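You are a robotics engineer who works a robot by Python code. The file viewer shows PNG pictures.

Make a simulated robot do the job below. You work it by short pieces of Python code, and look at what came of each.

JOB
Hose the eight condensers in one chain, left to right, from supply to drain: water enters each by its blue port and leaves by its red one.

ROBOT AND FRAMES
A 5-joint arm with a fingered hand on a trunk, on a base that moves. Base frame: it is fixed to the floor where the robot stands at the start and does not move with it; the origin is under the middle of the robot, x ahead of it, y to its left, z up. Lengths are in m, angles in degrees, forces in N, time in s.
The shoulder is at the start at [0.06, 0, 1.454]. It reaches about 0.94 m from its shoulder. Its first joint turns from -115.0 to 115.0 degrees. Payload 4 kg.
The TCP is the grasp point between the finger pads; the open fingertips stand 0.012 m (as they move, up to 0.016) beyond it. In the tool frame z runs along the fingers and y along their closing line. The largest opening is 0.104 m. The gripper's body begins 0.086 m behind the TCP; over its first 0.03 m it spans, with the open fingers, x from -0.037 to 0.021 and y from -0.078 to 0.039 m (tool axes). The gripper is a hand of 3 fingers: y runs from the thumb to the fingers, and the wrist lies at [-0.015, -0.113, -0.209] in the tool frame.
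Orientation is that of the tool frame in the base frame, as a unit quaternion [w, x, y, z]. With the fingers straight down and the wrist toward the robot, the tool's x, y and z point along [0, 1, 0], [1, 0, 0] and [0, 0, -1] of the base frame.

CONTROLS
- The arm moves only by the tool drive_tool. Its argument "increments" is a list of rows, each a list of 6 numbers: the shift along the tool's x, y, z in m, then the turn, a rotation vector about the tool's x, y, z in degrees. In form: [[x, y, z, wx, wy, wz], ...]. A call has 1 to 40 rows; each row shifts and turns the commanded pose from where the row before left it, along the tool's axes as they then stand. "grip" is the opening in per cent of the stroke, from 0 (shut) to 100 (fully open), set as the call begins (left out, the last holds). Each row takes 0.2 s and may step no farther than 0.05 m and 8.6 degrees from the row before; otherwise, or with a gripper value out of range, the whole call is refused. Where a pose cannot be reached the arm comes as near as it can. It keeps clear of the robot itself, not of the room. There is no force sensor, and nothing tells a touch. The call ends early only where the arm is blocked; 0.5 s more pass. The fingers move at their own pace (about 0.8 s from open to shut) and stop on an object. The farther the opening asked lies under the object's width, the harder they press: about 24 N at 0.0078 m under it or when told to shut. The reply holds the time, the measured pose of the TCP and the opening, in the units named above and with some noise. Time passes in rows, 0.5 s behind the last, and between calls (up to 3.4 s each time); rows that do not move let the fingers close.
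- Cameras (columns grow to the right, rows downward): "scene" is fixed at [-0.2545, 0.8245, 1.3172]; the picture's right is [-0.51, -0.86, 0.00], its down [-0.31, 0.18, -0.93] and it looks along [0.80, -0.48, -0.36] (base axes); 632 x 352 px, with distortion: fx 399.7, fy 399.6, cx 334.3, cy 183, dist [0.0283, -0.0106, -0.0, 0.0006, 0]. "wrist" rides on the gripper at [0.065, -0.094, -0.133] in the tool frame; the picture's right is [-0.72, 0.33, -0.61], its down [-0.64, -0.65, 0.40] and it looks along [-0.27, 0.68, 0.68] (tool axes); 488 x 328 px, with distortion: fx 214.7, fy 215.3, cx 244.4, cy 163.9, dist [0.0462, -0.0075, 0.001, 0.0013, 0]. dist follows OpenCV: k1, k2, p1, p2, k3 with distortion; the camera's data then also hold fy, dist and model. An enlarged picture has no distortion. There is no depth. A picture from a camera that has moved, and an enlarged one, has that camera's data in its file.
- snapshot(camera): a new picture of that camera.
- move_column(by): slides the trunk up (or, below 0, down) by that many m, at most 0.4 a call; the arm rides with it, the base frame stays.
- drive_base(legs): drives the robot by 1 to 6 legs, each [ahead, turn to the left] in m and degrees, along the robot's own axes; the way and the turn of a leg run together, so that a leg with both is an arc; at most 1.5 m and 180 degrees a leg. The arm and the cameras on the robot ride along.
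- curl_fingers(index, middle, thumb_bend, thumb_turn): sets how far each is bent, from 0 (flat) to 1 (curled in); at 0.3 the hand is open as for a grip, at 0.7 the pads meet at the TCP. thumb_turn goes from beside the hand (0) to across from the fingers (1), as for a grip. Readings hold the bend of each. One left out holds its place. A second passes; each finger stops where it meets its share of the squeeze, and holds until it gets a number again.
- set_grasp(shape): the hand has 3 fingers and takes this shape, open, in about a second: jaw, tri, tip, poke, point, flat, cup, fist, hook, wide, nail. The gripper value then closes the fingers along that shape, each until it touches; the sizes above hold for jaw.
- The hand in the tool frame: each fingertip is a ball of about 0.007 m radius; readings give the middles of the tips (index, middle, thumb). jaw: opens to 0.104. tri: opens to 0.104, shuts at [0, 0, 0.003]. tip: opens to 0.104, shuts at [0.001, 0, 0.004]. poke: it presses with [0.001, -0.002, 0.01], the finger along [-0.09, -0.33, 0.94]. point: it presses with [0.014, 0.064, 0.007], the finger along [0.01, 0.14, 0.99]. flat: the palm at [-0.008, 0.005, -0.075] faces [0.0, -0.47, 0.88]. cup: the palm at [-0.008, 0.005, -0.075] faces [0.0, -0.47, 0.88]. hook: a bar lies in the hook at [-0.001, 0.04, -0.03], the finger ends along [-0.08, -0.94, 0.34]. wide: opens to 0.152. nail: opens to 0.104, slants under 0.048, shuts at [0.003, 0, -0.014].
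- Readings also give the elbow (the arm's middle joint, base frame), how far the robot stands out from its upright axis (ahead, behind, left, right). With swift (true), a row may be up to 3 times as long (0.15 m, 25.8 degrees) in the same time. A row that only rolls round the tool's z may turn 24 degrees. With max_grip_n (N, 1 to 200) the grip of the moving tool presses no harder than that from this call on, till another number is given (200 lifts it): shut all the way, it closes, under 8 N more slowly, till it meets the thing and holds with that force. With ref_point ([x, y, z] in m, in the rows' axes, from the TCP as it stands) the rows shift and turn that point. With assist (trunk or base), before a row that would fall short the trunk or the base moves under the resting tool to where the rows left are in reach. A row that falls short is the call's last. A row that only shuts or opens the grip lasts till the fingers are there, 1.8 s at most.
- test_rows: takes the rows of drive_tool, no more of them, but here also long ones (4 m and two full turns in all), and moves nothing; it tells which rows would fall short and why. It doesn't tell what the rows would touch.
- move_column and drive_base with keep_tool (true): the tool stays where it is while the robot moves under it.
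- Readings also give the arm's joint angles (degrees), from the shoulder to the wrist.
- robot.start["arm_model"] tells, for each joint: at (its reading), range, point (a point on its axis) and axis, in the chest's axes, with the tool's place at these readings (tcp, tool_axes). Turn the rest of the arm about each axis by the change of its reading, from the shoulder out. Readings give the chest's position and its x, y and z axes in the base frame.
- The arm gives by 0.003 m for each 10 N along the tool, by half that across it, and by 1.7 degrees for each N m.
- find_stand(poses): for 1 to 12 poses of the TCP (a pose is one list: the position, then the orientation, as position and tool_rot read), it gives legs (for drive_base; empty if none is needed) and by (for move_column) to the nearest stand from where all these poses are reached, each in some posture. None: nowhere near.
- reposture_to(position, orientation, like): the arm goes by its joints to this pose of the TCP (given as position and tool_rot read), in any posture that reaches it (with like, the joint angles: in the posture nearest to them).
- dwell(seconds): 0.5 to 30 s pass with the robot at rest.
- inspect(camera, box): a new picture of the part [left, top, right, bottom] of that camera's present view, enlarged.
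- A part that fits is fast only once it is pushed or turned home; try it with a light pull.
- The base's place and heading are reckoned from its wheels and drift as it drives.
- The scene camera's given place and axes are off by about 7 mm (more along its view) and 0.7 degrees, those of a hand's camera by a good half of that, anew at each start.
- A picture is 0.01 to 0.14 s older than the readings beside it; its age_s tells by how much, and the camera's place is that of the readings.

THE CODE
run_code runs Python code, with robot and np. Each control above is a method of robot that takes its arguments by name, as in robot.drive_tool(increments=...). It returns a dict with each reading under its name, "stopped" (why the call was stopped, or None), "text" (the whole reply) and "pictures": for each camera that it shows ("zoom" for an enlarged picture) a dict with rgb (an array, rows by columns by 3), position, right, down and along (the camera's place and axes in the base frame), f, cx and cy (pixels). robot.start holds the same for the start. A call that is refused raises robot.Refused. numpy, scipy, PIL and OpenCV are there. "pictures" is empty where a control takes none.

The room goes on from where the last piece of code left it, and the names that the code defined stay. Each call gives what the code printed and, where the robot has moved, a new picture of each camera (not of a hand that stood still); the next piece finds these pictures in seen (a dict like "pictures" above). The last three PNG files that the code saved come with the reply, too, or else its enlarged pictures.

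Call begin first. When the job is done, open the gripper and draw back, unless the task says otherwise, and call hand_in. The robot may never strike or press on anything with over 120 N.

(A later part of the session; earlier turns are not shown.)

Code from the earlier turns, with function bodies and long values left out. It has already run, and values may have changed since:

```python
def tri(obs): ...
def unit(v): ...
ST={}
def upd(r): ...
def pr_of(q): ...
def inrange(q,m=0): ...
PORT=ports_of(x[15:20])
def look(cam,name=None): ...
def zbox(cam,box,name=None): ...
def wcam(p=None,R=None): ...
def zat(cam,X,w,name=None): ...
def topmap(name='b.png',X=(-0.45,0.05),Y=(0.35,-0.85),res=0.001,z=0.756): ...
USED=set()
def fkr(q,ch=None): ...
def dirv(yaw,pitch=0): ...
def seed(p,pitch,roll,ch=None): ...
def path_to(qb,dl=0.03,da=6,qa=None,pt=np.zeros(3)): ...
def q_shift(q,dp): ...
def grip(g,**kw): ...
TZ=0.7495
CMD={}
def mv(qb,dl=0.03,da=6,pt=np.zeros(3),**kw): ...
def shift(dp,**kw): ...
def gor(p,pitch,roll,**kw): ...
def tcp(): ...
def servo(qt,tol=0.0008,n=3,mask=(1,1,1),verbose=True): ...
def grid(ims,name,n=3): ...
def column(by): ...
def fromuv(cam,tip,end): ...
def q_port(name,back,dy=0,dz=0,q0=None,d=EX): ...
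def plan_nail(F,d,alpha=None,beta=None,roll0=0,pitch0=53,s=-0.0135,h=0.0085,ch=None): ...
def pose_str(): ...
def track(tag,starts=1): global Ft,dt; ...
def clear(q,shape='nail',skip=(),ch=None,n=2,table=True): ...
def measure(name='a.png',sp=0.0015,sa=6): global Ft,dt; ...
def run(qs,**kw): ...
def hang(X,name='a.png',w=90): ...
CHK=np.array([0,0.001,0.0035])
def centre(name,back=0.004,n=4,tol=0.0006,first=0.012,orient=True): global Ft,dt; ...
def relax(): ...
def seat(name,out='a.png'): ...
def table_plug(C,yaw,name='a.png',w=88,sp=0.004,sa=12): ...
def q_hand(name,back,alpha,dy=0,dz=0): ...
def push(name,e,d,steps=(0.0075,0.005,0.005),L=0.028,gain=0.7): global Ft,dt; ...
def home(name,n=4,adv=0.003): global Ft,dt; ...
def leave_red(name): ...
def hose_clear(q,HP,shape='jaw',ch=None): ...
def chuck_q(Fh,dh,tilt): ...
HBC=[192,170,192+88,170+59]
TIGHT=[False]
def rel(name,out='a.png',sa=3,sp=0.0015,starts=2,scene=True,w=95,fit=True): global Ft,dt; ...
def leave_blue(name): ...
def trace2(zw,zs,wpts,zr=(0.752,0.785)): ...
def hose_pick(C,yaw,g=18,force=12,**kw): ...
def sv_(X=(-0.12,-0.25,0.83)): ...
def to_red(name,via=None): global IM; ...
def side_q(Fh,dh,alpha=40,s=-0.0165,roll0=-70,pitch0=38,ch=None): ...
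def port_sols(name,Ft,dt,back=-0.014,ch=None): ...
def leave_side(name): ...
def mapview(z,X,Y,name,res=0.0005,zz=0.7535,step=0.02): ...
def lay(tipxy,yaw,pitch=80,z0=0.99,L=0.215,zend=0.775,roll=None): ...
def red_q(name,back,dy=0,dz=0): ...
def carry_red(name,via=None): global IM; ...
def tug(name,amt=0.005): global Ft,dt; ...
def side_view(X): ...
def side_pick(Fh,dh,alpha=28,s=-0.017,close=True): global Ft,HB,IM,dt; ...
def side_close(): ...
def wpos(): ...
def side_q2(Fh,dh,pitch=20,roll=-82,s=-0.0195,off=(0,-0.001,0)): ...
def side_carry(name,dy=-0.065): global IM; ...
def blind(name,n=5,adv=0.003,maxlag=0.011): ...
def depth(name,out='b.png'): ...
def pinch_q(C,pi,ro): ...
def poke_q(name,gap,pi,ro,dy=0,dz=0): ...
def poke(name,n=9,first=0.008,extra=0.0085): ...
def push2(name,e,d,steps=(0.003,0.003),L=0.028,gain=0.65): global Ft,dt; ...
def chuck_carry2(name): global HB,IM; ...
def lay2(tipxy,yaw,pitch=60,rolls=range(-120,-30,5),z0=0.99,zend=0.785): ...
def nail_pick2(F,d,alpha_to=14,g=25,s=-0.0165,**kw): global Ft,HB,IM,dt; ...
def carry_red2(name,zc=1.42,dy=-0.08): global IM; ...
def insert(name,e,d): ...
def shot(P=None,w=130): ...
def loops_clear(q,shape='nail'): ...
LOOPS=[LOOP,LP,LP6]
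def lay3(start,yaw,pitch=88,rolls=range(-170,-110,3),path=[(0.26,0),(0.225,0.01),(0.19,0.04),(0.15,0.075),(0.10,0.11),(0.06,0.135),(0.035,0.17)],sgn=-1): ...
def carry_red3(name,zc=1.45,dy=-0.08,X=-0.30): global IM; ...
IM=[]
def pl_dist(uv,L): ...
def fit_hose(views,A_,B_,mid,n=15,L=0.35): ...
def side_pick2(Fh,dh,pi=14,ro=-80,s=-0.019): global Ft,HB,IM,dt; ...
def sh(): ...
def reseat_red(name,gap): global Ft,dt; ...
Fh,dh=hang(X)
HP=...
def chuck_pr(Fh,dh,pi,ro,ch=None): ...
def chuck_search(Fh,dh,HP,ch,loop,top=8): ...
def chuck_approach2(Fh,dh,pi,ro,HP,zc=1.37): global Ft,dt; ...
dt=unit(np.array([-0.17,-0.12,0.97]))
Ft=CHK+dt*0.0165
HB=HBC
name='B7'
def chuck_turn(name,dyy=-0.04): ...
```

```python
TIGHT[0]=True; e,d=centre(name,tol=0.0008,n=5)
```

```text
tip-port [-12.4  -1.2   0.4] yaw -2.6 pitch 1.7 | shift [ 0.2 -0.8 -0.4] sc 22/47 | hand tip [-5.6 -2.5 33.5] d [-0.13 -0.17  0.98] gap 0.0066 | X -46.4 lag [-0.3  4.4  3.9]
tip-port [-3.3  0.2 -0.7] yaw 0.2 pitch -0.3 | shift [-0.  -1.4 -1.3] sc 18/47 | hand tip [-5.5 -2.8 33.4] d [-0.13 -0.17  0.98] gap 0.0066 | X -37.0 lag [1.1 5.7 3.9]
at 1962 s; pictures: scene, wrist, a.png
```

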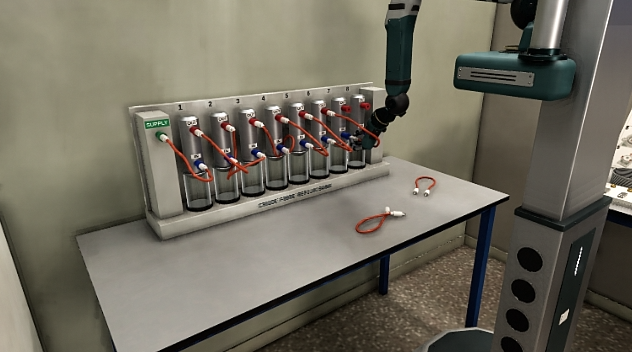

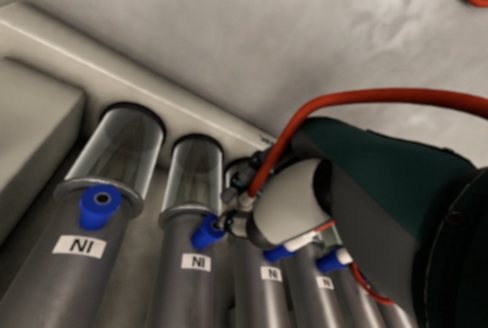

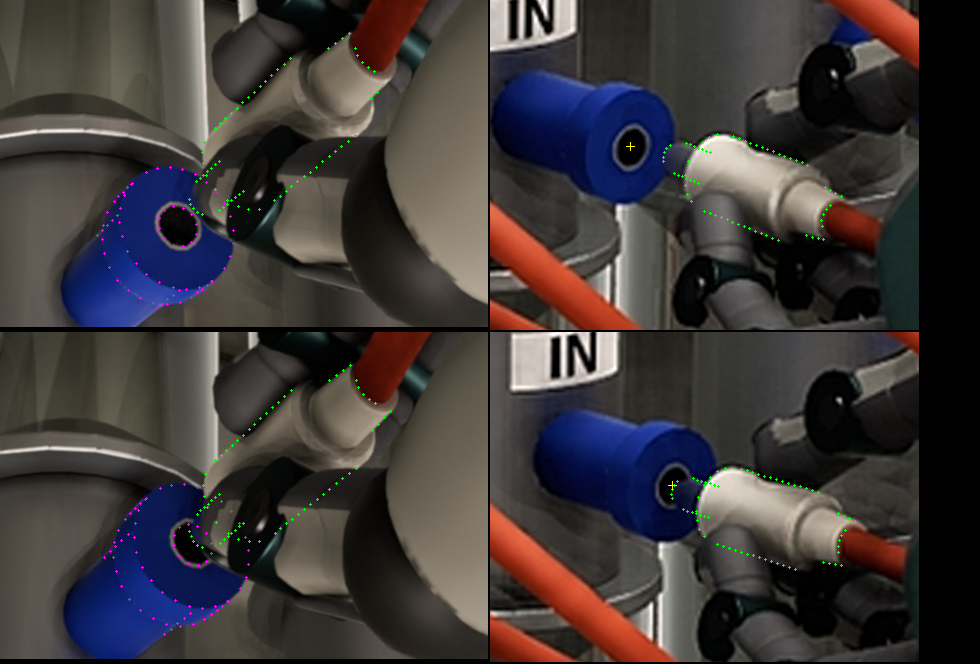

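```python
e,d=push(name,e,d,steps=(0.0075,0.004,0.004),gain=0.4)
if push.ok: e,d=home(name,n=5)
print(tcp()[1].T.round(2)); zat('scene',PORT[name]+[-0.08,0.03,0.02],110,'b.png');
```

```text
tip-port [ 2.9 -0.5  0.5] yaw -0.6 pitch -0.9 | shift [-0.1 -0.7 -0.7] sc 16/44 | hand tip [-5.1 -2.8 33.2] d [-0.11 -0.17  0.98] gap 0.0066 | X -30.6 lag [0.8 5.  3.9]
tip-port [ 7.3 -0.6 -0.2] yaw -0.2 pitch 0.2 | shift [ 0.2 -1.  -0.6] sc 16/40 | hand tip [-4.6 -3.1 32.9] d [-0.13 -0.18  0.98] gap 0.0047 | X -26.0 lag [1.4 5.4 3.3]
tip-port [ 8.3 -0.9  0.1] yaw -0.1 pitch 0.5 | shift [-0.2 -1.  -1.1] sc 14/40 | hand tip [-4.9 -3.  32.9] d [-0.13 -0.18  0.97] gap 0.0047 | X -25.0 lag [-1.5  6.   3.2]
tip-port [ 9.2 -0.5 -0. ] yaw 1.2 pitch 0.1 | shift [-0.3 -0.1 -0.6] sc 13/40 | hand tip [-5.5 -2.7 32.9] d [-0.15 -0.17  0.97] gap 0.0047 | X -24.1 lag [-3.5  4.7  2.3]
tip-port [10.1  0.2  0.2] yaw 1.5 pitch 0.2 | shift [ 0.1 -0.6 -0.3] sc 12/40 | hand tip [-5.5 -2.6 32.2] d [-0.16 -0.17  0.97] gap 0.0047 | X -22.5 lag [-5.1  4.9  2.1]
tip-port [13.9 -0.  -0.1] yaw 1.6 pitch -0.0 | shift [-0.3 -0.9 -1.3] sc 12/39 | hand tip [-5.7 -2.3 32.6] d [-0.16 -0.16  0.97] gap 0.0047 | X -19.1 lag [-4.2  4.   3.4]
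tip-port [13.9 -0.2 -0.3] yaw 1.1 pitch 0.1 | shift [-0.7 -0.5 -1.5] sc 11/41 | hand tip [-5.7 -2.3 32. ] d [-0.16 -0.17  0.97] gap 0.0047 | X -18.5 lag [-5.5  4.6  2.2]
[[-0.14 -0.93 -0.34]
 [-0.17  0.36 -0.92]
 [ 0.98 -0.07 -0.21]]
at 1968 s; pictures: scene, wrist, a.png, b.png
```

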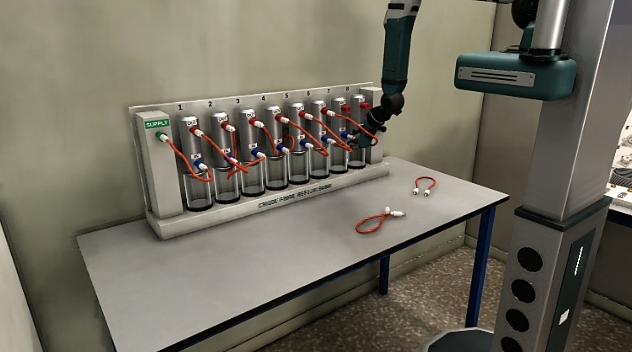

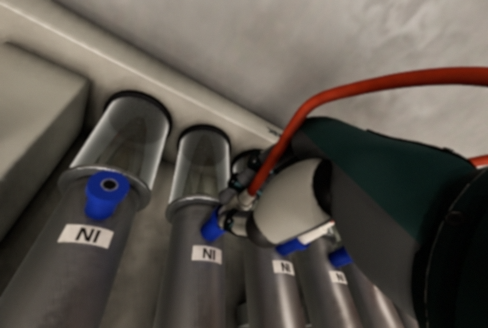

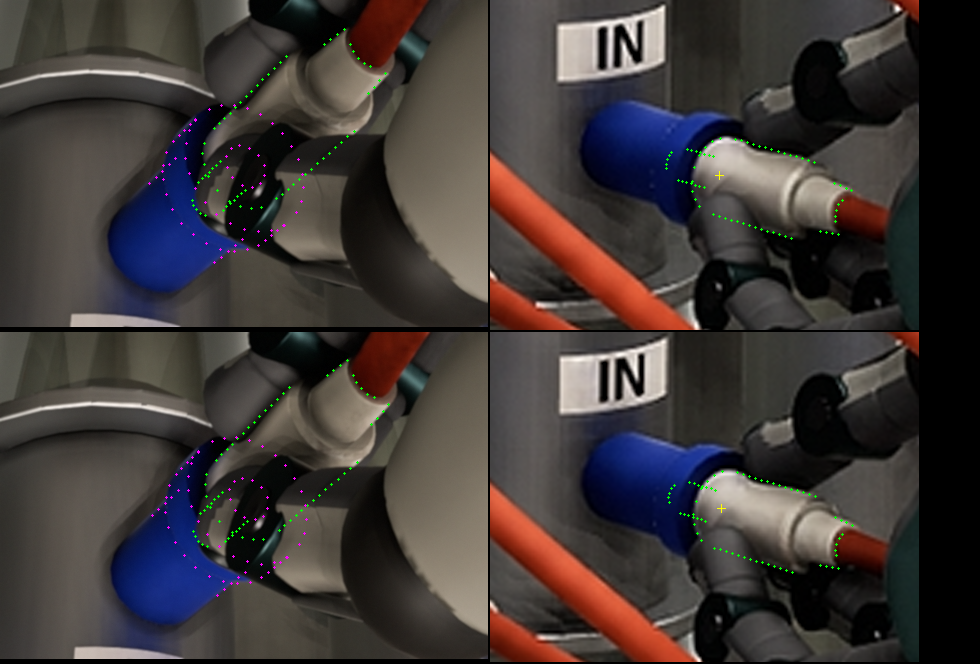

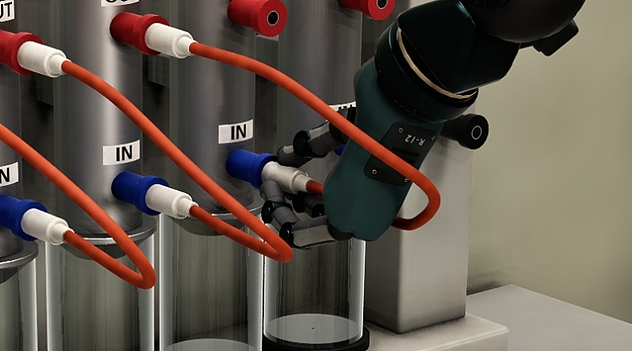

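```python
def leave_wrap(name):
    SI=[]; sh=lambda: SI.append(zat('scene',PORT[name]+[-0.08,0.03,0.03],110)['rgb'])
    relax(); grip(26); p,R=tcp(); shift([-0.008,0,0]-0.027*R[:,0],dl=0.005); USED.add(name); TIGHT[0]=False; sh()
    shift([-0.008,-0.003,0.035],dl=0.005); sh(); shift([-0.006,-0.015,0.035],dl=0.005); sh(); shift([-0.006,-0.025,0.03],dl=0.005); sh(); print(clear(CMD['q'],'jaw')); grid(SI,'a.png',2)
leave_wrap(name)
```

```text
[(30, 'R7', 24), (58, 'c7', 24)]
at 1978 s; pictures: scene, wrist, a.png
```

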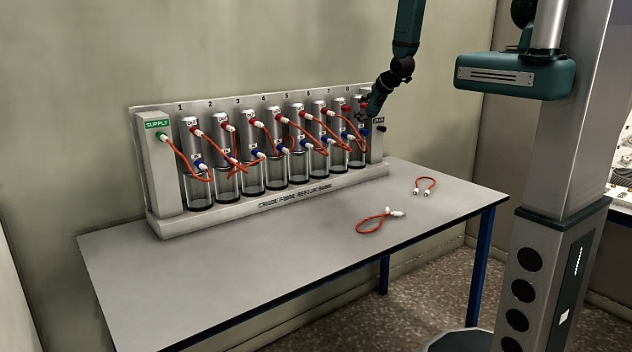

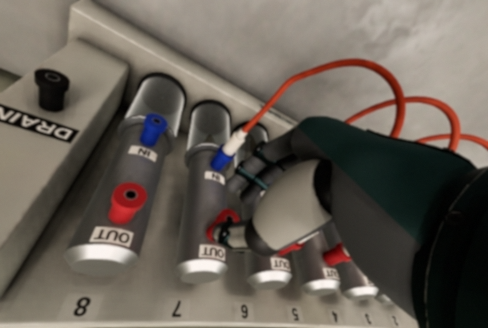

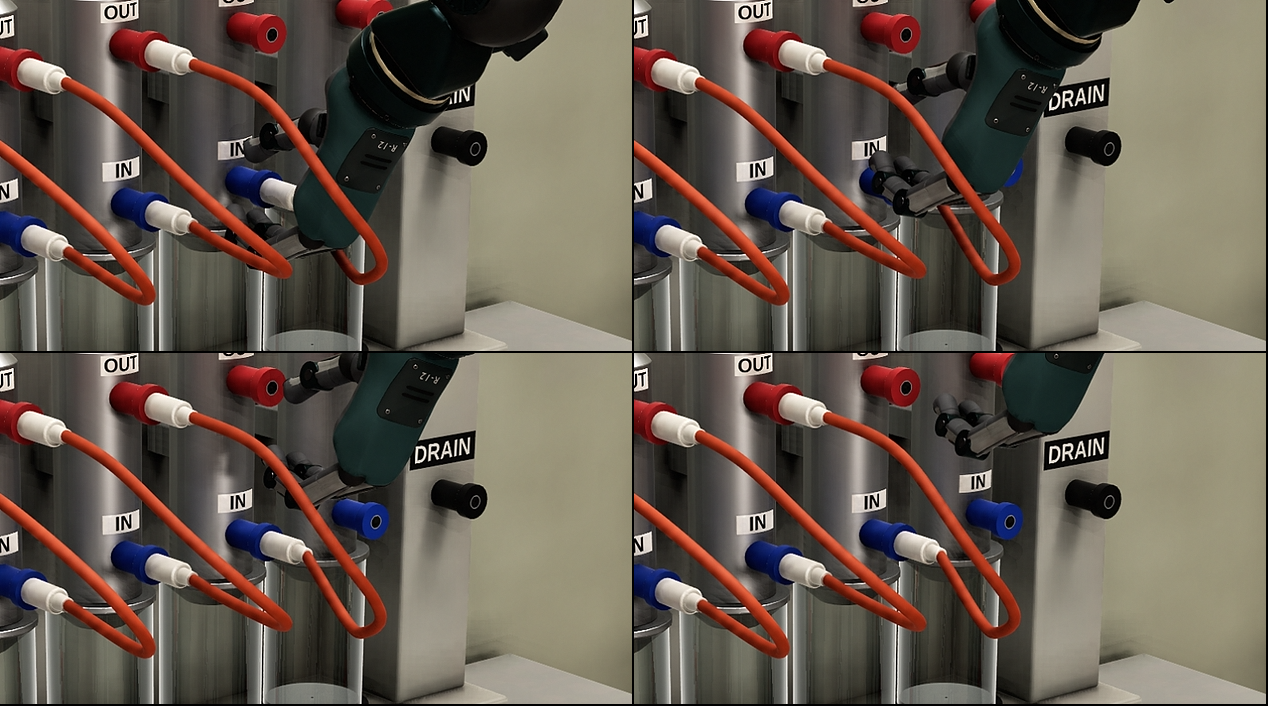

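```python
shift([-0.03,-0.04,0.015],dl=0.012); gor(PORT['B7']+[-0.10,-0.085,0.07],55,10,dl=0.015,da=7); upd(robot.set_grasp(shape='nail')); grip(20); seat('B7'); i1=seat.im
gor(PORT['R6']+[-0.10,-0.07,0.06],62,20,dl=0.015); seat('R6'); grid(i1+seat.im,'a.png',2)
LP7=np.array([[-0.04,-0.461,1.049],[-0.11,-0.465,1.035],[-0.16,-0.49,1.0],[-0.185,-0.52,0.945],[-0.15,-0.545,0.915],[-0.09,-0.553,0.925],[-0.04,-0.553,0.949]]); LOOPS.append(LP7)
gor([-0.25,-0.50,1.10],70,10,dl=0.02); gor([-0.31,-0.44,0.98],65,5,dl=0.02); gor([-0.31,-0.41,0.84],60,0,dl=0.02)
mapview(look('wrist'),(-0.38,-0.2),(-0.30,-0.56),'b.png',zz=0.755);
```

```text
B7 face gap mm [-0.1  0.   0.6] [ 0.999 -0.014  0.038] sc 20 56
R6 face gap mm [-0.   0.1 -0. ] [0.998 0.006 0.055] sc 23 55
at 1997 s; pictures: scene, wrist, a.png, b.png
```

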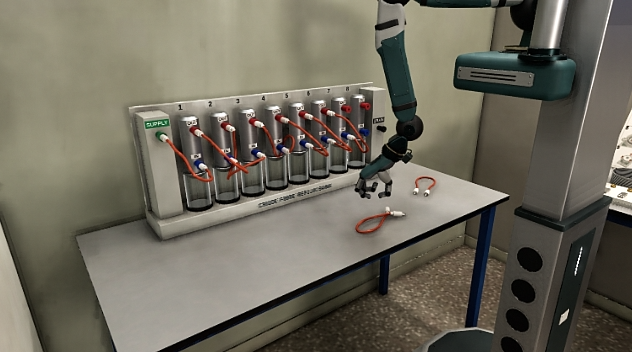

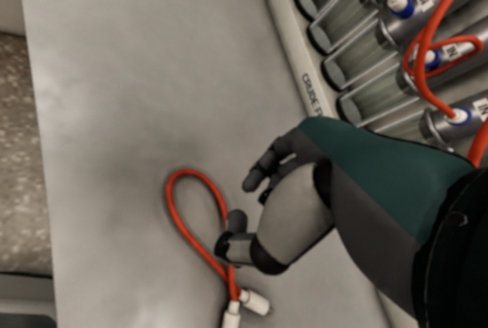

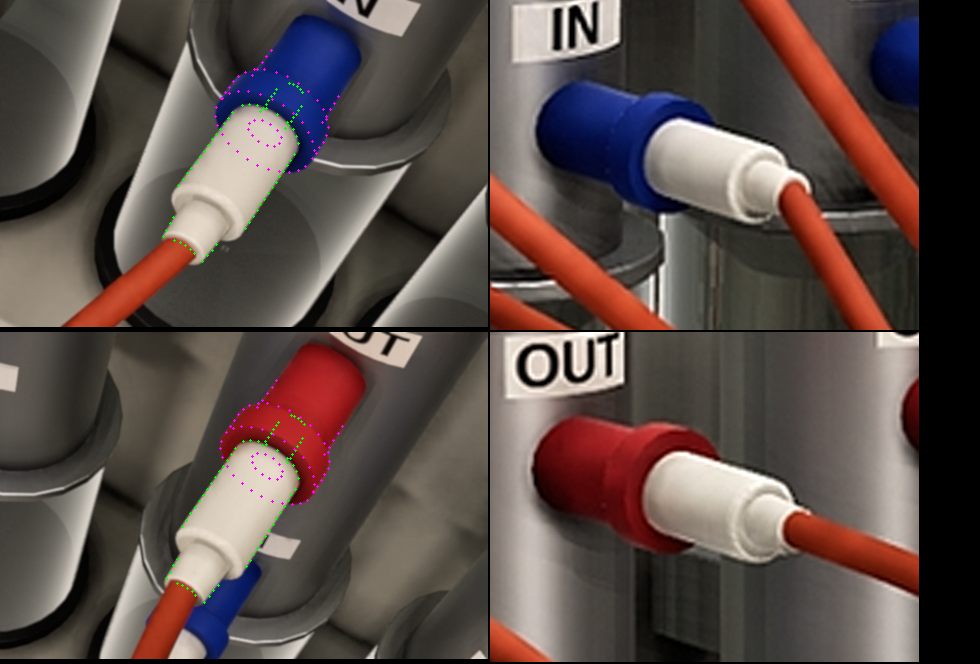

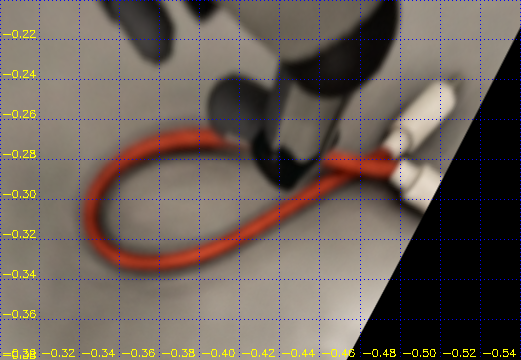

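```python
hose_pick((-0.291,-0.3515),149,g=17,beta=5)
pi,ro=pr_of(CMD['q']); print(pi,ro)
gor([-0.30,-0.40,0.87],pi+4,ro,dl=0.01); column(1.42-ST['cp'][2]); gor([-0.315,-0.42,1.0],70,ro+20,dl=0.01); print(ST['gap'])
gor([-0.315,-0.41,1.0],82,95,dl=0.01,da=5); upd(robot.dwell(seconds=1.5)); print(ST['gap'],tcp()); zat('scene',np.array([-0.3,-0.41,0.88]),170,'a.png')
def lay4(start,yaw,pitch=82,rolls=range(40,150,4),path=[(0.24,0),(0.215,0.012),(0.19,0.05),(0.16,0.10),(0.12,0.145),(0.07,0.185),(0.03,0.203)]):
    u=-dirv(yaw); qs=[]
    for h,s in path:
        P=np.array([start[0],start[1],TZ+h])+u*s; c=[(abs(fkr(seed(P,pitch,r))[1][:,0]@u),r) for r in rolls]; qs.append(seed(P,pitch,min(c)[1]))
    print([(int(q[4]),inrange(q,1),clear(q,n=1)[0],loops_clear(q)) for q in qs]); return qs
QS=lay4((-0.31,-0.41),108)
```

```text
{'err': 0.0, 'alpha': -8.6, 'beta': 5.0, 'sgn': 1, 'ok': True} [(232, 'pB5', 5), (234, 'pB4', 5)]
at grasp err [-0.5  0.3  0.9] tips z [0.0095 0.0454 0.0112]
gap 0.0
57.042115988817784 -15.874187170899317
0.0
0.0 (array([-0.3129, -0.4068,  1.0036]), array([[ 0.825 ,  0.5081, -0.2473],
       [ 0.5479, -0.6119,  0.5705],
       [ 0.1386, -0.6061, -0.7832]]))
[(112, True, (230, 'pR5', 18), 101), (108, True, (206, 'table', 25), 98), (104, True, (181, 'table', 25), 75), (92, True, (152, 'table', 25), 69), (84, True, (113, 'table', 25), 67), (80, True, (63, 'table', 25), 54), (76, True, (24, 'table', 25), 47)]
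at 2017 s; pictures: scene, wrist, a.png
```

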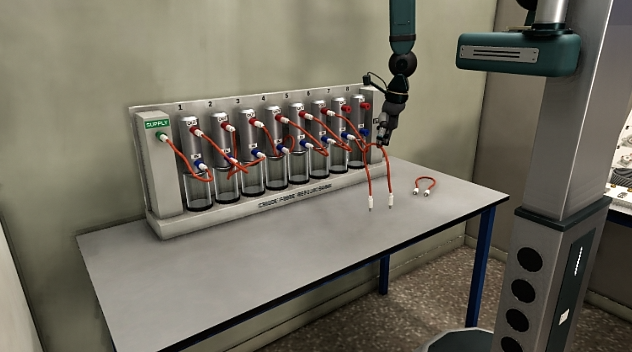

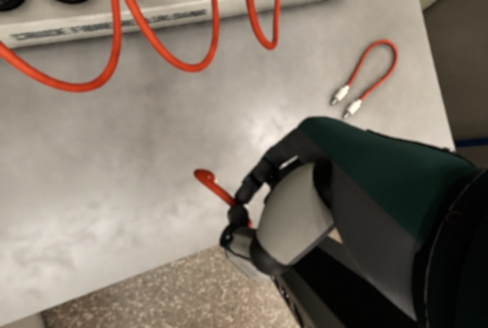

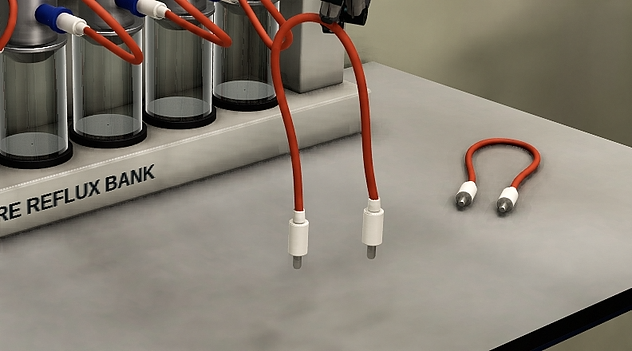

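```python
mv(QS[0],dl=0.01,da=4); upd(robot.dwell(seconds=1.5))
for q in QS[1:]: mv(q,dl=0.009,da=4)
zat('scene',np.array([-0.28,-0.5,0.77]),140,'a.png')
shift([0,0,-0.014],dl=0.006); grip(26); shift([-0.015,0,0.06],dl=0.012)
gor([-0.29,-0.53,0.83],62,12,grip=25,dl=0.015,da=7); topmap('b.png',Y=(-0.3,-0.95));
```

```text
at 2037 s; pictures: scene, wrist, a.png, b.png
```

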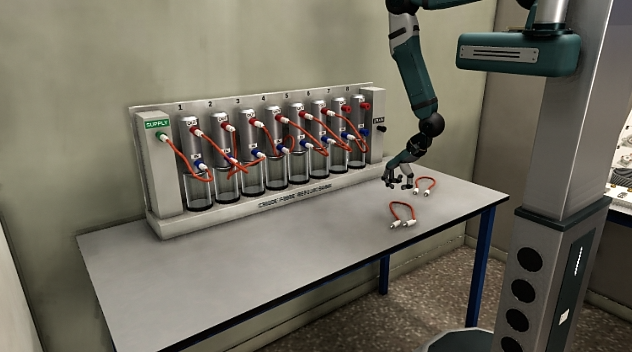

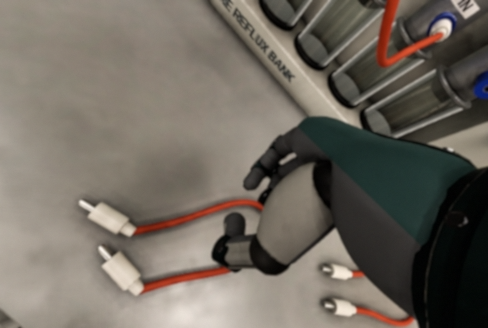

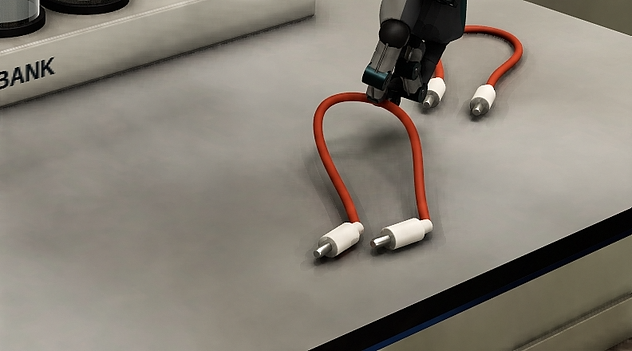

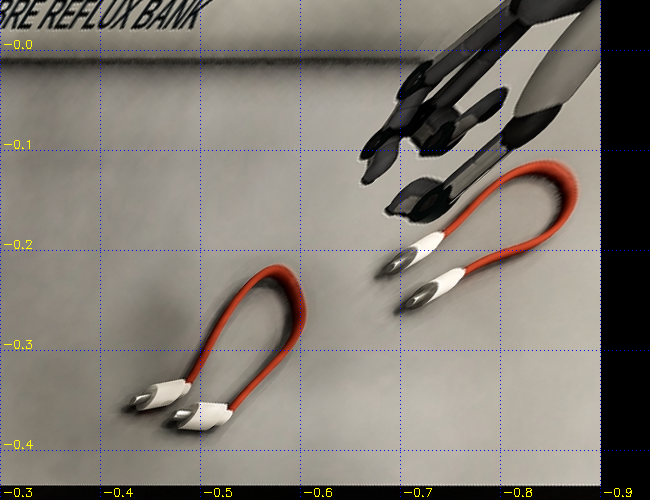

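```python
C,yw=fromuv(wcam(),(101,248),(139,290)); print(C,yw,fromuv(wcam(),(81,203),(133,231)))
F,d,z=table_plug(C,yw,w=100)
for be in (0,4,8): qg,inf=plan_nail(F,d,s=-0.018,beta=be); print(be,inf,qg.round())
nail_pick2(F,d,s=-0.018,beta=4,g=23); grid([table_plug.im]+IM,'a.png',3)
```

```text
[-0.3676 -0.5008  0.7575] 85.93307311886342 (array([-0.3461, -0.4599,  0.7575]), 102.99082233574643)
plug centre [-0.3671 -0.5     0.7575] yaw 85.5 score 35
0 {'err': 0.0, 'alpha': 31.5, 'beta': -0.0, 'sgn': 1, 'ok': True} [-30. 119.  98. -84.  45.]
4 {'err': 0.0, 'alpha': 28.6, 'beta': 4.0, 'sgn': 1, 'ok': True} [-30. 116. 101. -79.  45.]
8 {'err': 0.0, 'alpha': 25.6, 'beta': 8.0, 'sgn': 1, 'ok': True} [-30. 113. 103. -73.  45.]
{'err': 0.0, 'alpha': 28.6, 'beta': 4.0, 'sgn': 1, 'ok': True} [(280, 'pR6', 30), (305, 'pB7', 10)]
at grasp err [ 2.6 -0.   2.1] tips z [0.0104 0.0338 0.0118]
picked C [  5.6  -0.8 -13.8] tip [30.7 -0.  -2.6] d [0.913 0.027 0.408] sc 28 gap 0.0114
at 2048 s; pictures: scene, wrist, a.png
```

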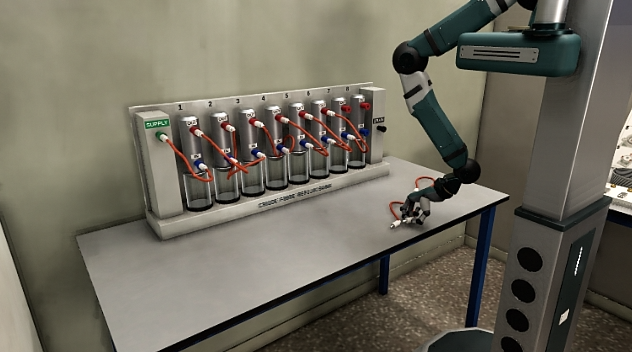

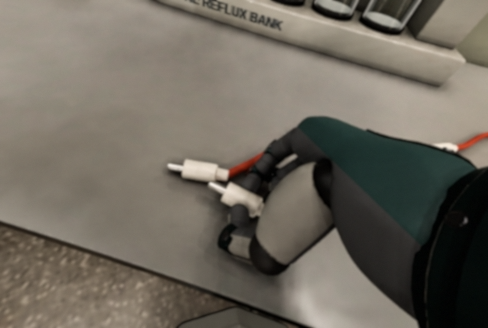

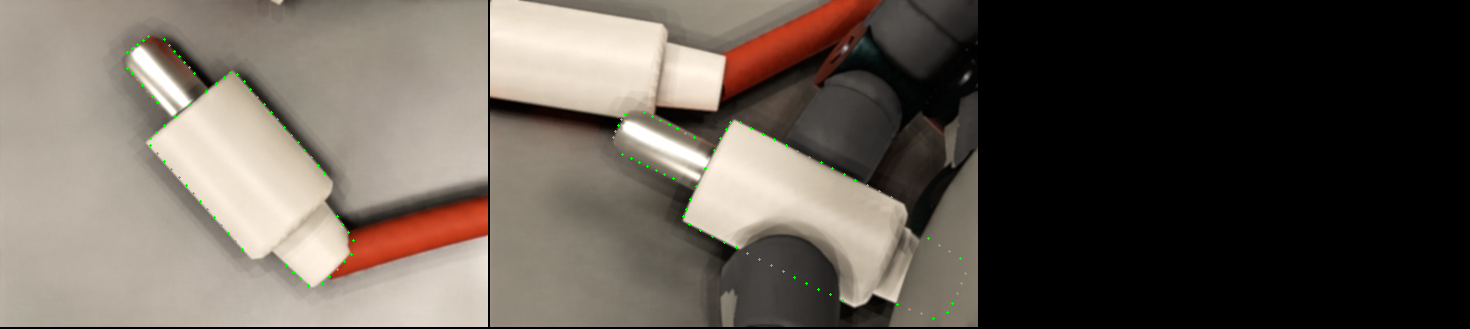

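```python
name='R7'; IM=[]; pi,ro=pr_of(CMD['q']); print(pi,ro)
gor([-0.335,-0.51,0.87],pi+8,ro,dl=0.008,da=3); track('up'); column(1.46-ST['cp'][2])
qa=seed([-0.29,-0.56,1.08],78,70); q1=q_hand(name,0.12,3,dy=-0.08,dz=0.015); qs=path_to(qa,dl=0.009,da=3,qa=CMD['q'])+path_to(q1,dl=0.007,da=3,qa=qa)
print(len(qs),min(clear(x)[0] for x in qs),min(loops_clear(x) for x in qs)); run(qs); upd(robot.dwell(seconds=2)); track('carried',starts=2)
assert ST['gap']>0.004; measure('b.png'); zat('scene',PORT[name]+[-0.1,-0.03,-0.12],160,'a.png');
```

```text
48.023459955857845 45.02562543898851
up C [  4.4   0.4 -11.2] tip [30.4 -1.2 -2.4] d [ 0.947 -0.056  0.317] sc 26 gap 0.0103
43 (141, 'R8', 25) 96
carried C [  4.4   0.2 -11.1] tip [30.6 -0.8 -2.7] d [ 0.951 -0.039  0.306] sc 32 gap 0.0104
score 53.2 shift [0.6 0.2]
C [  4.5   0.1 -11.3] tip [30.1  0.2 -1.2] d [0.93  0.005 0.368]
at 2066 s; pictures: scene, wrist, b.png, a.png
```

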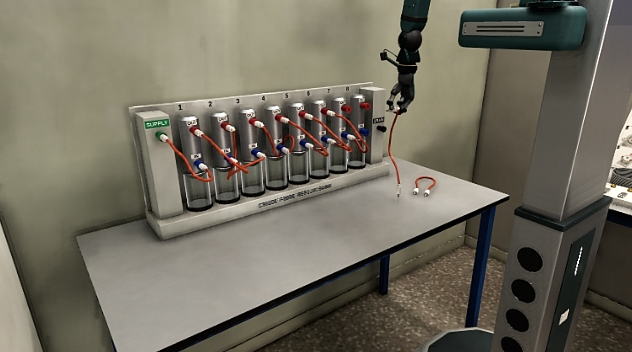

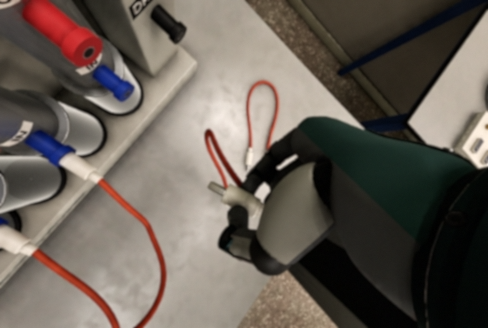

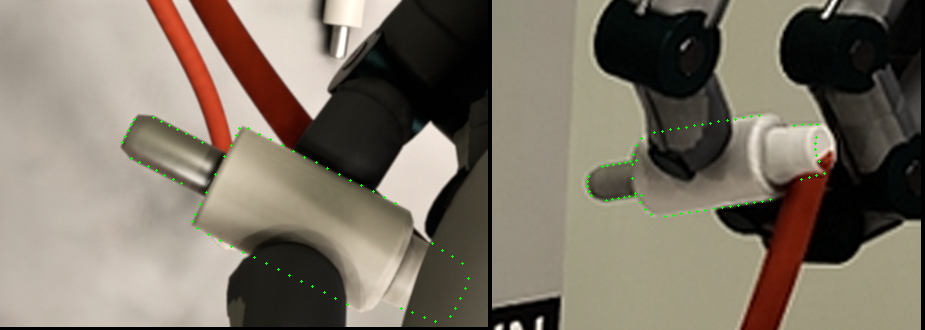

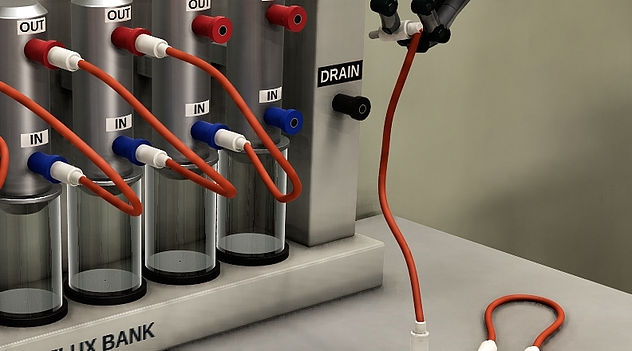

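```python
print(red_q(name,-0.014).round(),clear(red_q(name,-0.014),n=3))
mv(red_q(name,0.08,-0.045,0.005),dl=0.006,da=2); mv(red_q(name,0.045,-0.015),dl=0.005,da=2); mv(red_q(name,0.016),dl=0.004,da=2); upd(robot.dwell(seconds=4)); track('there',starts=2)
TIGHT[0]=False; e,d=centre(name,first=0,tol=0.0008,n=5); zat('scene',PORT[name]+[-0.05,0,-0.12],150,'b.png');
```

```text
[ -9.  64.  97.   1. 112.] [(8, 'R7', 20), (28, 'R8', 26), (37, 'c7', 20)]
there C [  4.5   0.7 -10.9] tip [30.7 -0.3 -2.5] d [ 0.951 -0.039  0.305] sc 28 gap 0.0104
tip-port [-12.4   1.7  -2.3] yaw 0.4 pitch -0.0 | shift [ 1.4 -1.   0.1] sc 13/53 | hand tip [30.2  0.5 -1.4] d [0.93 0.   0.37] gap 0.0104 | X -40.0 lag [ 1.7  3.  -2.6]
tip-port [-3.5  0.8  0.6] yaw -0.1 pitch -0.3 | shift [1.3 0.  0.2] sc 18/52 | hand tip [30.2  0.5 -1.4] d [0.93 0.01 0.37] gap 0.0104 | X -31.0 lag [ 2.5  3.3 -1.9]
tip-port [-4.6 -0.8  0.4] yaw 0.0 pitch 0.5 | shift [ 1.6 -0.8  0.1] sc 18/49 | hand tip [30.4  0.1 -1.8] d [ 0.93 -0.    0.36] gap 0.0104 | X -32.3 lag [ 1.8  3.3 -2.3]
tip-port [-2.8 -0.2  0.1] yaw -0.1 pitch 0.4 | shift [ 1.5 -0.5  0.1] sc 18/53 | hand tip [30.2  0.3 -1.6] d [ 0.93 -0.    0.36] gap 0.0104 | X -30.3 lag [ 3.1  2.3 -1.9]
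at 2081 s; pictures: scene, wrist, a.png, b.png
```

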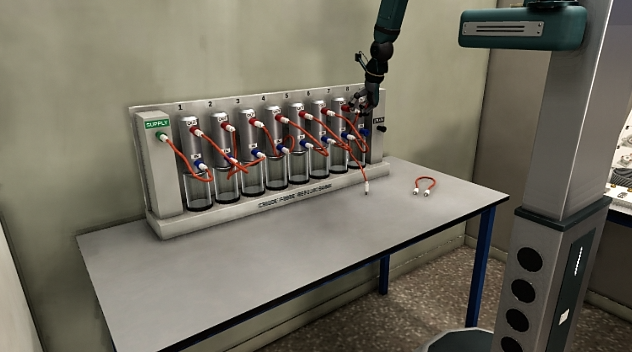

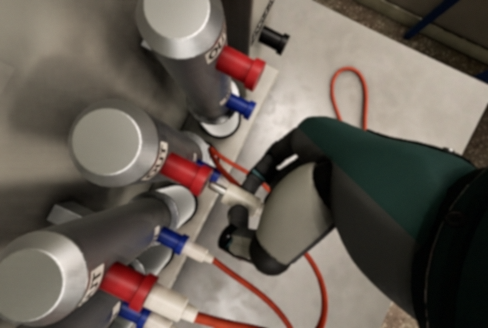

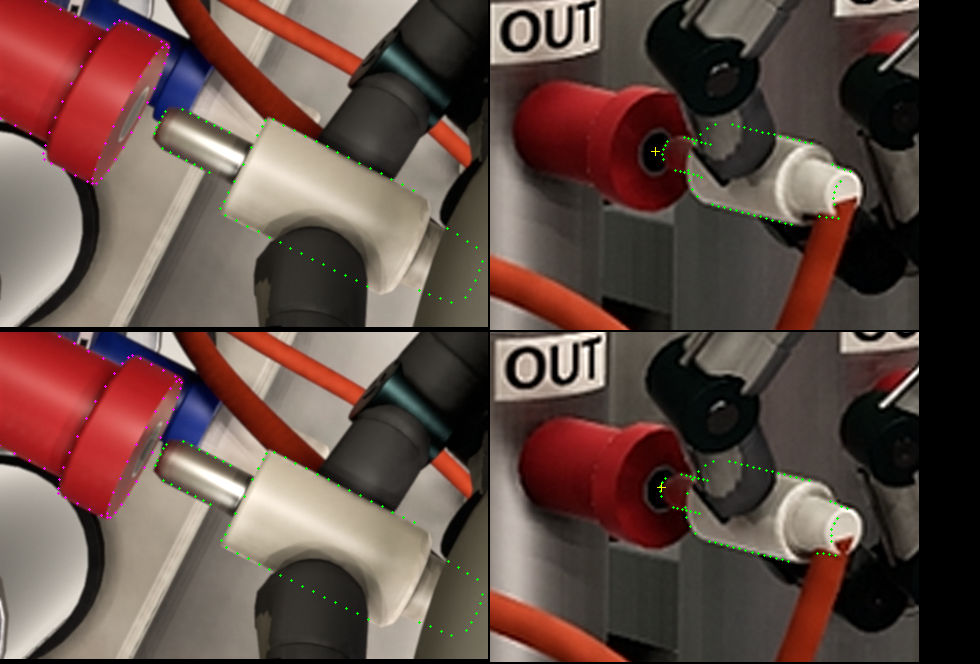

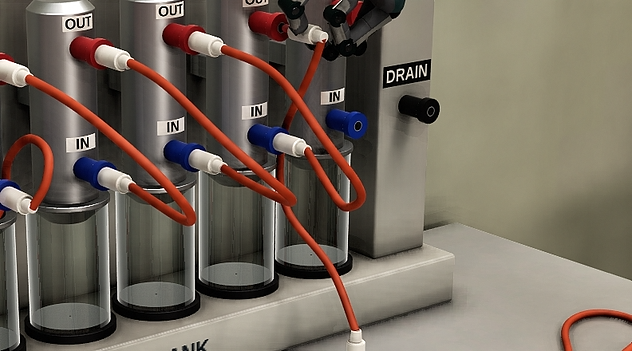

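```python
e,d=push(name,e,d,steps=(0.0075,0.004,0.004),gain=0.5)
if push.ok: e,d=home(name,n=5)
```

```text
tip-port [ 2.5  0.  -0.8] yaw -3.0 pitch 0.0 | shift [ 1.4 -1.3  0. ] sc 19/51 | hand tip [30.3  1.9 -2.2] d [0.94 0.04 0.33] gap 0.0104 | X -25.0 lag [ 2.6  4.9 -2.2]
tip-port [ 4.4 -0.1 -0.8] yaw 0.5 pitch 0.2 | shift [ 2.  -0.7  0.1] sc 19/46 | hand tip [29.1  0.1 -1.3] d [ 0.93 -0.01  0.37] gap 0.0096 | X -22.2 lag [ 2.4  3.1 -2.3]
tip-port [ 8.3 -0.1 -0.3] yaw 0.4 pitch -0.2 | shift [ 1.6 -0.7  0.1] sc 19/45 | hand tip [30.3  0.2 -1.4] d [ 0.93 -0.    0.37] gap 0.0095 | X -19.4 lag [ 1.3  3.4 -2.1]
tip-port [ 8.4 -0.2 -0.6] yaw 0.6 pitch 0.2 | shift [ 2.1 -0.8  0.1] sc 18/47 | hand tip [29.   0.1 -1.7] d [ 0.93 -0.01  0.37] gap 0.0095 | X -18.0 lag [-0.5  3.1 -3.1]
tip-port [ 9.6 -0.   1.1] yaw 1.9 pitch 4.0 | shift [ 1.7 -0.1  0.2] sc 18/42 | hand tip [29.  -2.  -3.3] d [ 0.94 -0.07  0.34] gap 0.0099 | X -16.1 lag [-2.   3.2 -4. ]
tip-port [10.   0.1  0.9] yaw 2.4 pitch 3.8 | shift [ 1.2 -0.2  0.2] sc 19/44 | hand tip [28.4 -2.  -3.1] d [ 0.94 -0.08  0.34] gap 0.01 | X -15.2 lag [-2.9  2.6 -4.1]
tip-port [11.8 -0.   0.9] yaw 2.4 pitch 3.6 | shift [ 1.4 -0.2  0.2] sc 21/40 | hand tip [27.4 -1.7 -2.9] d [ 0.93 -0.08  0.35] gap 0.0096 | X -12.6 lag [-2.9  2.  -3.5]
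tip-port [13.7  0.1  0.8] yaw 2.7 pitch 3.5 | shift [ 1.9 -0.9  0.1] sc 20/42 | hand tip [27.5 -2.  -3.2] d [ 0.93 -0.09  0.36] gap 0.0096 | X -10.6 lag [-4.4  3.1 -4.1]
at 2088 s; pictures: scene, wrist, a.png
```

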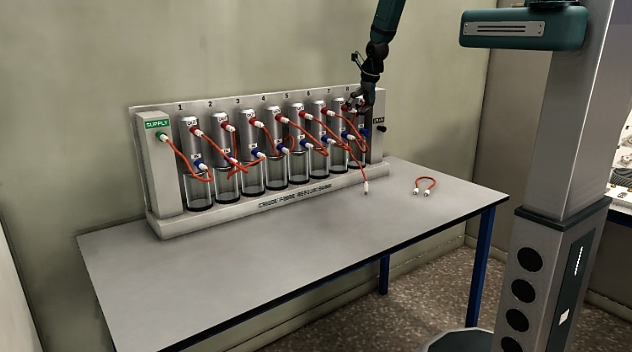

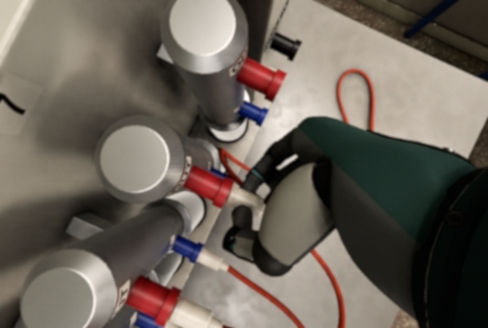

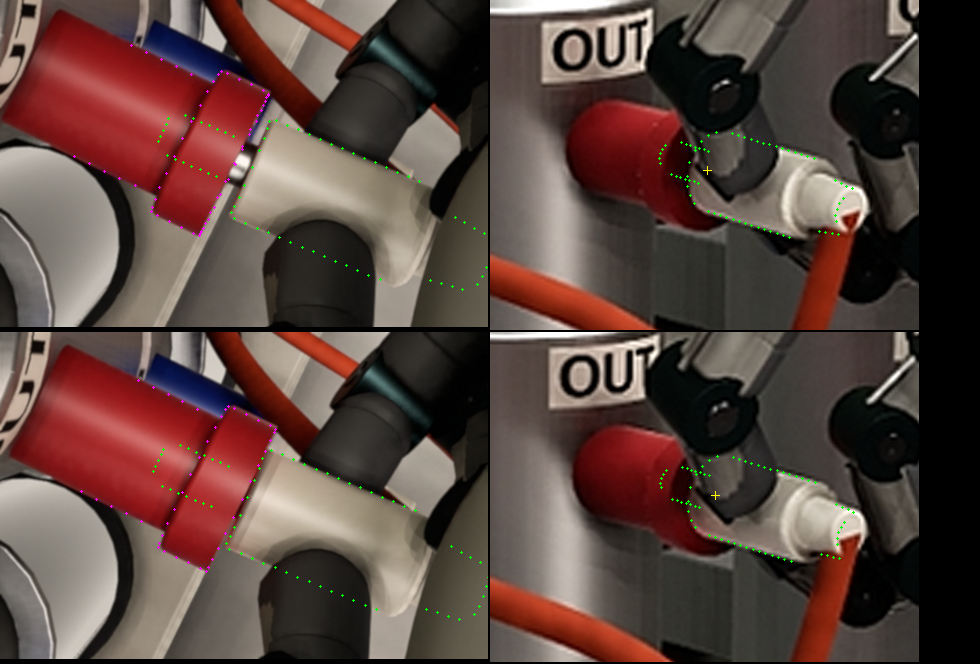

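```python
e,d=home(name,n=2); shift([-0.004,0,0],dl=0.002); leave_red(name); zbox('scene',[300,95,420,205],'a.png');
```

```text
tip-port [13.7  0.2  0.7] yaw 2.6 pitch 3.4 | shift [ 0.5 -0.4  0.2] sc 18/44 | hand tip [26.3 -1.9 -3.6] d [ 0.93 -0.08  0.36] gap 0.0096 | X -9.4 lag [-4.8  2.7 -4.4]
tip-port [13.7  0.1  0.3] yaw 2.6 pitch 2.7 | shift [1.4 0.4 0.2] sc 20/43 | hand tip [24.7 -1.3 -3.5] d [ 0.93 -0.08  0.37] gap 0.0097 | X -8.0 lag [-6.8  2.2 -4.5]
R7 face gap mm [-0.7  0.2  0.1] [ 0.998 -0.032  0.051] sc 23 56
at 2099 s; pictures: scene, wrist, b.png, a.png
```

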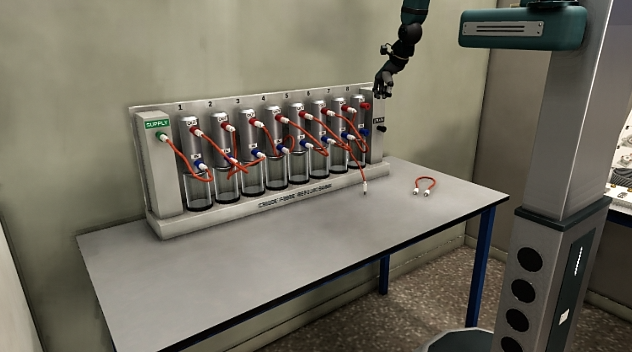

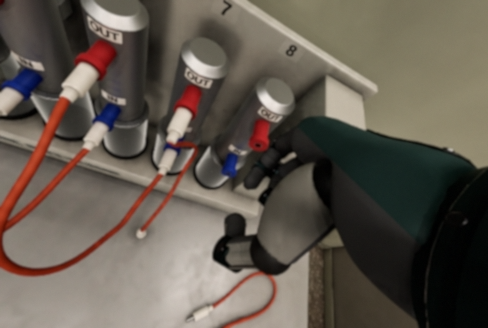

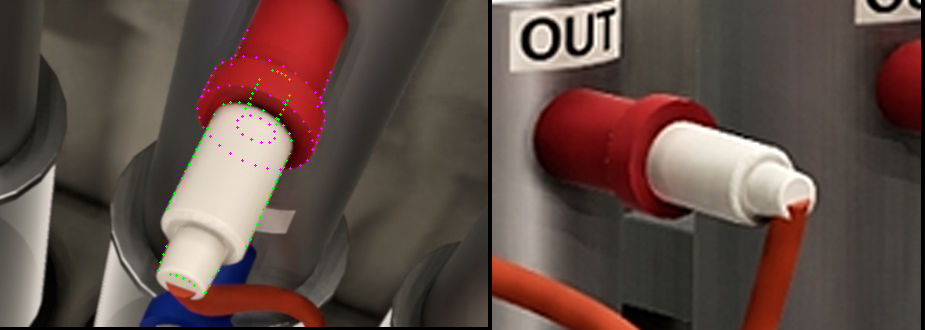

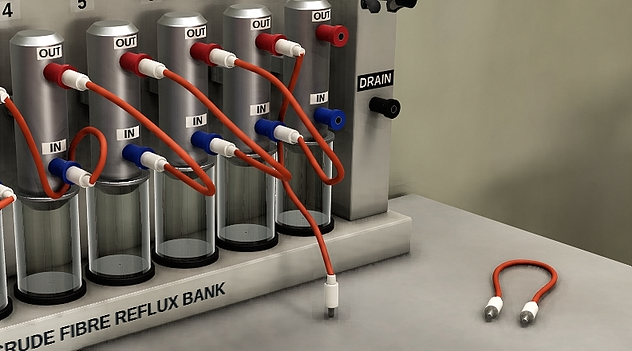

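```python
X,e=tri([(look('scene'),(364,186)),(look('wrist'),(142,234))]); print(X,e)
gor([-0.15,-0.68,1.02],50,-10,dl=0.02,da=7); column(1.39-ST['cp'][2])
q=seed([X[0]-0.04,X[1]-0.11,0.86],28,-70); print(q.round(),clear(q),loops_clear(q)); mv(q,dl=0.02,da=7); upd(robot.dwell(seconds=1.0)); Fh,dh=hang(X,'b.png')
for pi,ro in [(18,-86),(20,-82),(22,-82),(22,-78)]:
    q=side_q2(Fh,dh,pi,ro); print(pi,ro,q.round(),(fkr(q)[1].T@dh).round(2),clear(q),loops_clear(q))
```

```text
[-0.0968 -0.5562  0.7814] [0.003910222522936702, 0.003910222522936684]
[ -3.  93. 110. -84. -70.] [(108, 'table', 24), (116, 'pB7', 29)] 42
score 58.9 shift [ 0.3 -1.8]
centre [-0.0948 -0.5563  0.7784] d [-0.0203 -0.015  -0.9997]
18 -86 [-15. 112.  77. -82. -86.] [0.96 0.11 0.27] [(0, 'table', 18), (74, 'base', 24)] 61
20 -82 [-15. 110.  79. -80. -82.] [0.94 0.08 0.34] [(6, 'table', 18), (74, 'base', 24)] 54
22 -82 [-15. 109.  81. -78. -82.] [0.93 0.1  0.37] [(12, 'table', 18), (74, 'base', 24)] 50
22 -78 [-15. 109.  81. -78. -78.] [0.91 0.05 0.4 ] [(13, 'table', 18), (73, 'base', 25)] 47
at 2106 s; pictures: scene, wrist, b.png
```

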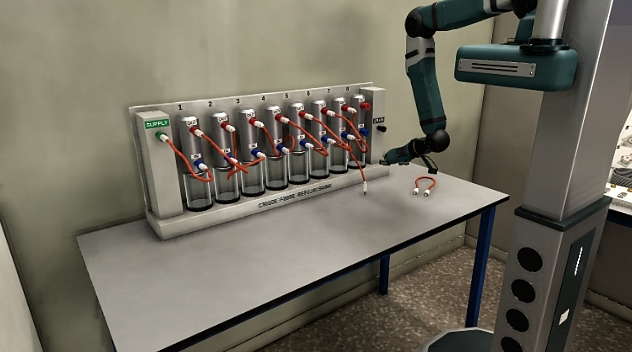

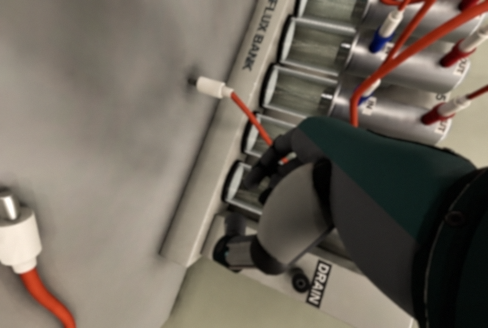

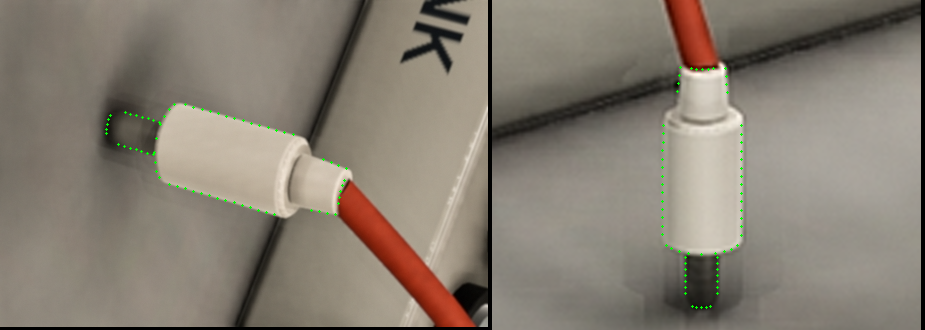

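```python
def side_pick3(Fh,dh,pi,ro,s=-0.019):
    global Ft,dt,HB,IM
    grip(29); qg=side_q2(Fh,dh,pi,ro,s=s); p,R=fkr(qg); print(qg.round(),(R.T@dh).round(2),clear(qg),loops_clear(qg)); assert inrange(qg,1) and clear(qg)[0][0]>6
    u=unit(R[:,2]*[1,1,0.2]); q1=q_shift(qg,-0.04*u); mv(q_shift(q1,[-0.005,-0.02,0.035]),dl=0.015); mv(q_shift(q1,[0,0,0.004]),dl=0.008)
    q1=q_shift(qg,-0.016*u); mv(q1,dl=0.005); servo(q1,verbose=False); upd(robot.dwell(seconds=0.5)); HB=[185,160,275,220.5]; IM=[]
    p,R=tcp(); Ft,dt=R.T@(Fh-p),R.T@dh; print('expect',pose_str()); track('pre',starts=2); wpos()
    shift(0.016*u,dl=0.004); servo(qg,tol=0.0008); upd(robot.dwell(seconds=0.5))
    p,R=tcp(); Ft,dt=R.T@(Fh-p),R.T@dh; print('expect',pose_str()); track('open',starts=2); wpos(); grid(IM,'a.png',2)
side_pick3(Fh,dh,21.5,-84)
```

```text
[-15. 110.  80. -78. -84.] [0.93 0.12 0.34] [(10, 'table', 18), (74, 'base', 24)] 53
expect C [ 2.8 -1.4  4.1] tip [28.5  2.  13.4] d [0.933 0.123 0.338]
pre C [ 2.9 -0.3  4.6] tip [29.6  1.  11.1] d [0.971 0.045 0.234] sc 32 gap 0.0297
   tcp [ -96.8 -553.5  782.2] plug [ -94.  -555.5  778. ] [-0.15 -0.05 -0.99]
servo err [-2.4  0.3 -0.5]
expect C [  6.5  -0.1 -10.8] tip [32.2  3.2 -1.4] d [0.932 0.12  0.343]
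open C [  7.4   0.6 -10.1] tip [34.1  1.7 -3.8] d [0.973 0.042 0.228] sc 35 gap 0.0297
   tcp [ -83.1 -560.4  780.6] plug [ -94.2 -555.9  777.2] [-0.16 -0.04 -0.99]
at 2117 s; pictures: scene, wrist, a.png
```

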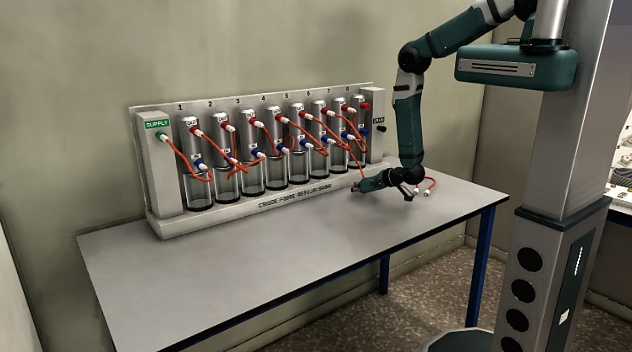

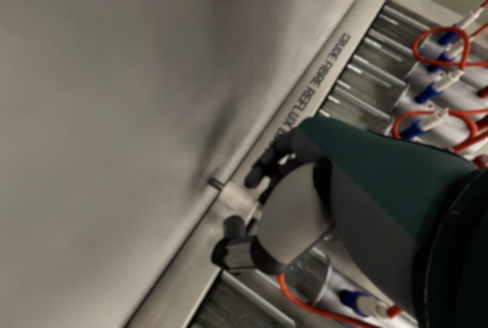

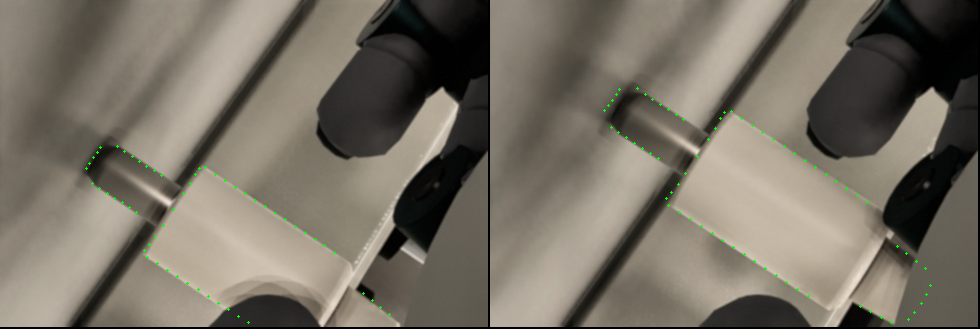

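```python
name='B8'; p,R=tcp(); shift(0.0025*unit(R[:,2]*[1,1,0]),dl=0.002); Ft=Ft-[0,0,0.002]; side_close(); assert ST['gap']>0.005
SI=[]
def sh(): SI.append(zat('scene',np.array([-0.08,-0.62,0.95]),100)['rgb'])
gor([-0.095,-0.61,0.83],28,-80,dl=0.008,da=3); gor([-0.11,-0.68,0.89],36,-62,dl=0.008,da=3); sh()
gor([-0.11,-0.70,0.96],50,-20,dl=0.008,da=4); sh(); gor([-0.11,-0.70,0.97],57,15,dl=0.008,da=4); sh(); track('mid',starts=2); grid(SI,'a.png',2)
```

```text
picked C [  7.1   0.9 -13.7] tip [33.7  0.4 -6.9] d [ 0.969 -0.016  0.246] sc 34 gap 0.0091
mid C [  7.    1.7 -14.2] tip [32.9 -2.9 -6.1] d [ 0.941 -0.17   0.294] sc 29 gap 0.007
at 2131 s; pictures: scene, wrist, a.png
```

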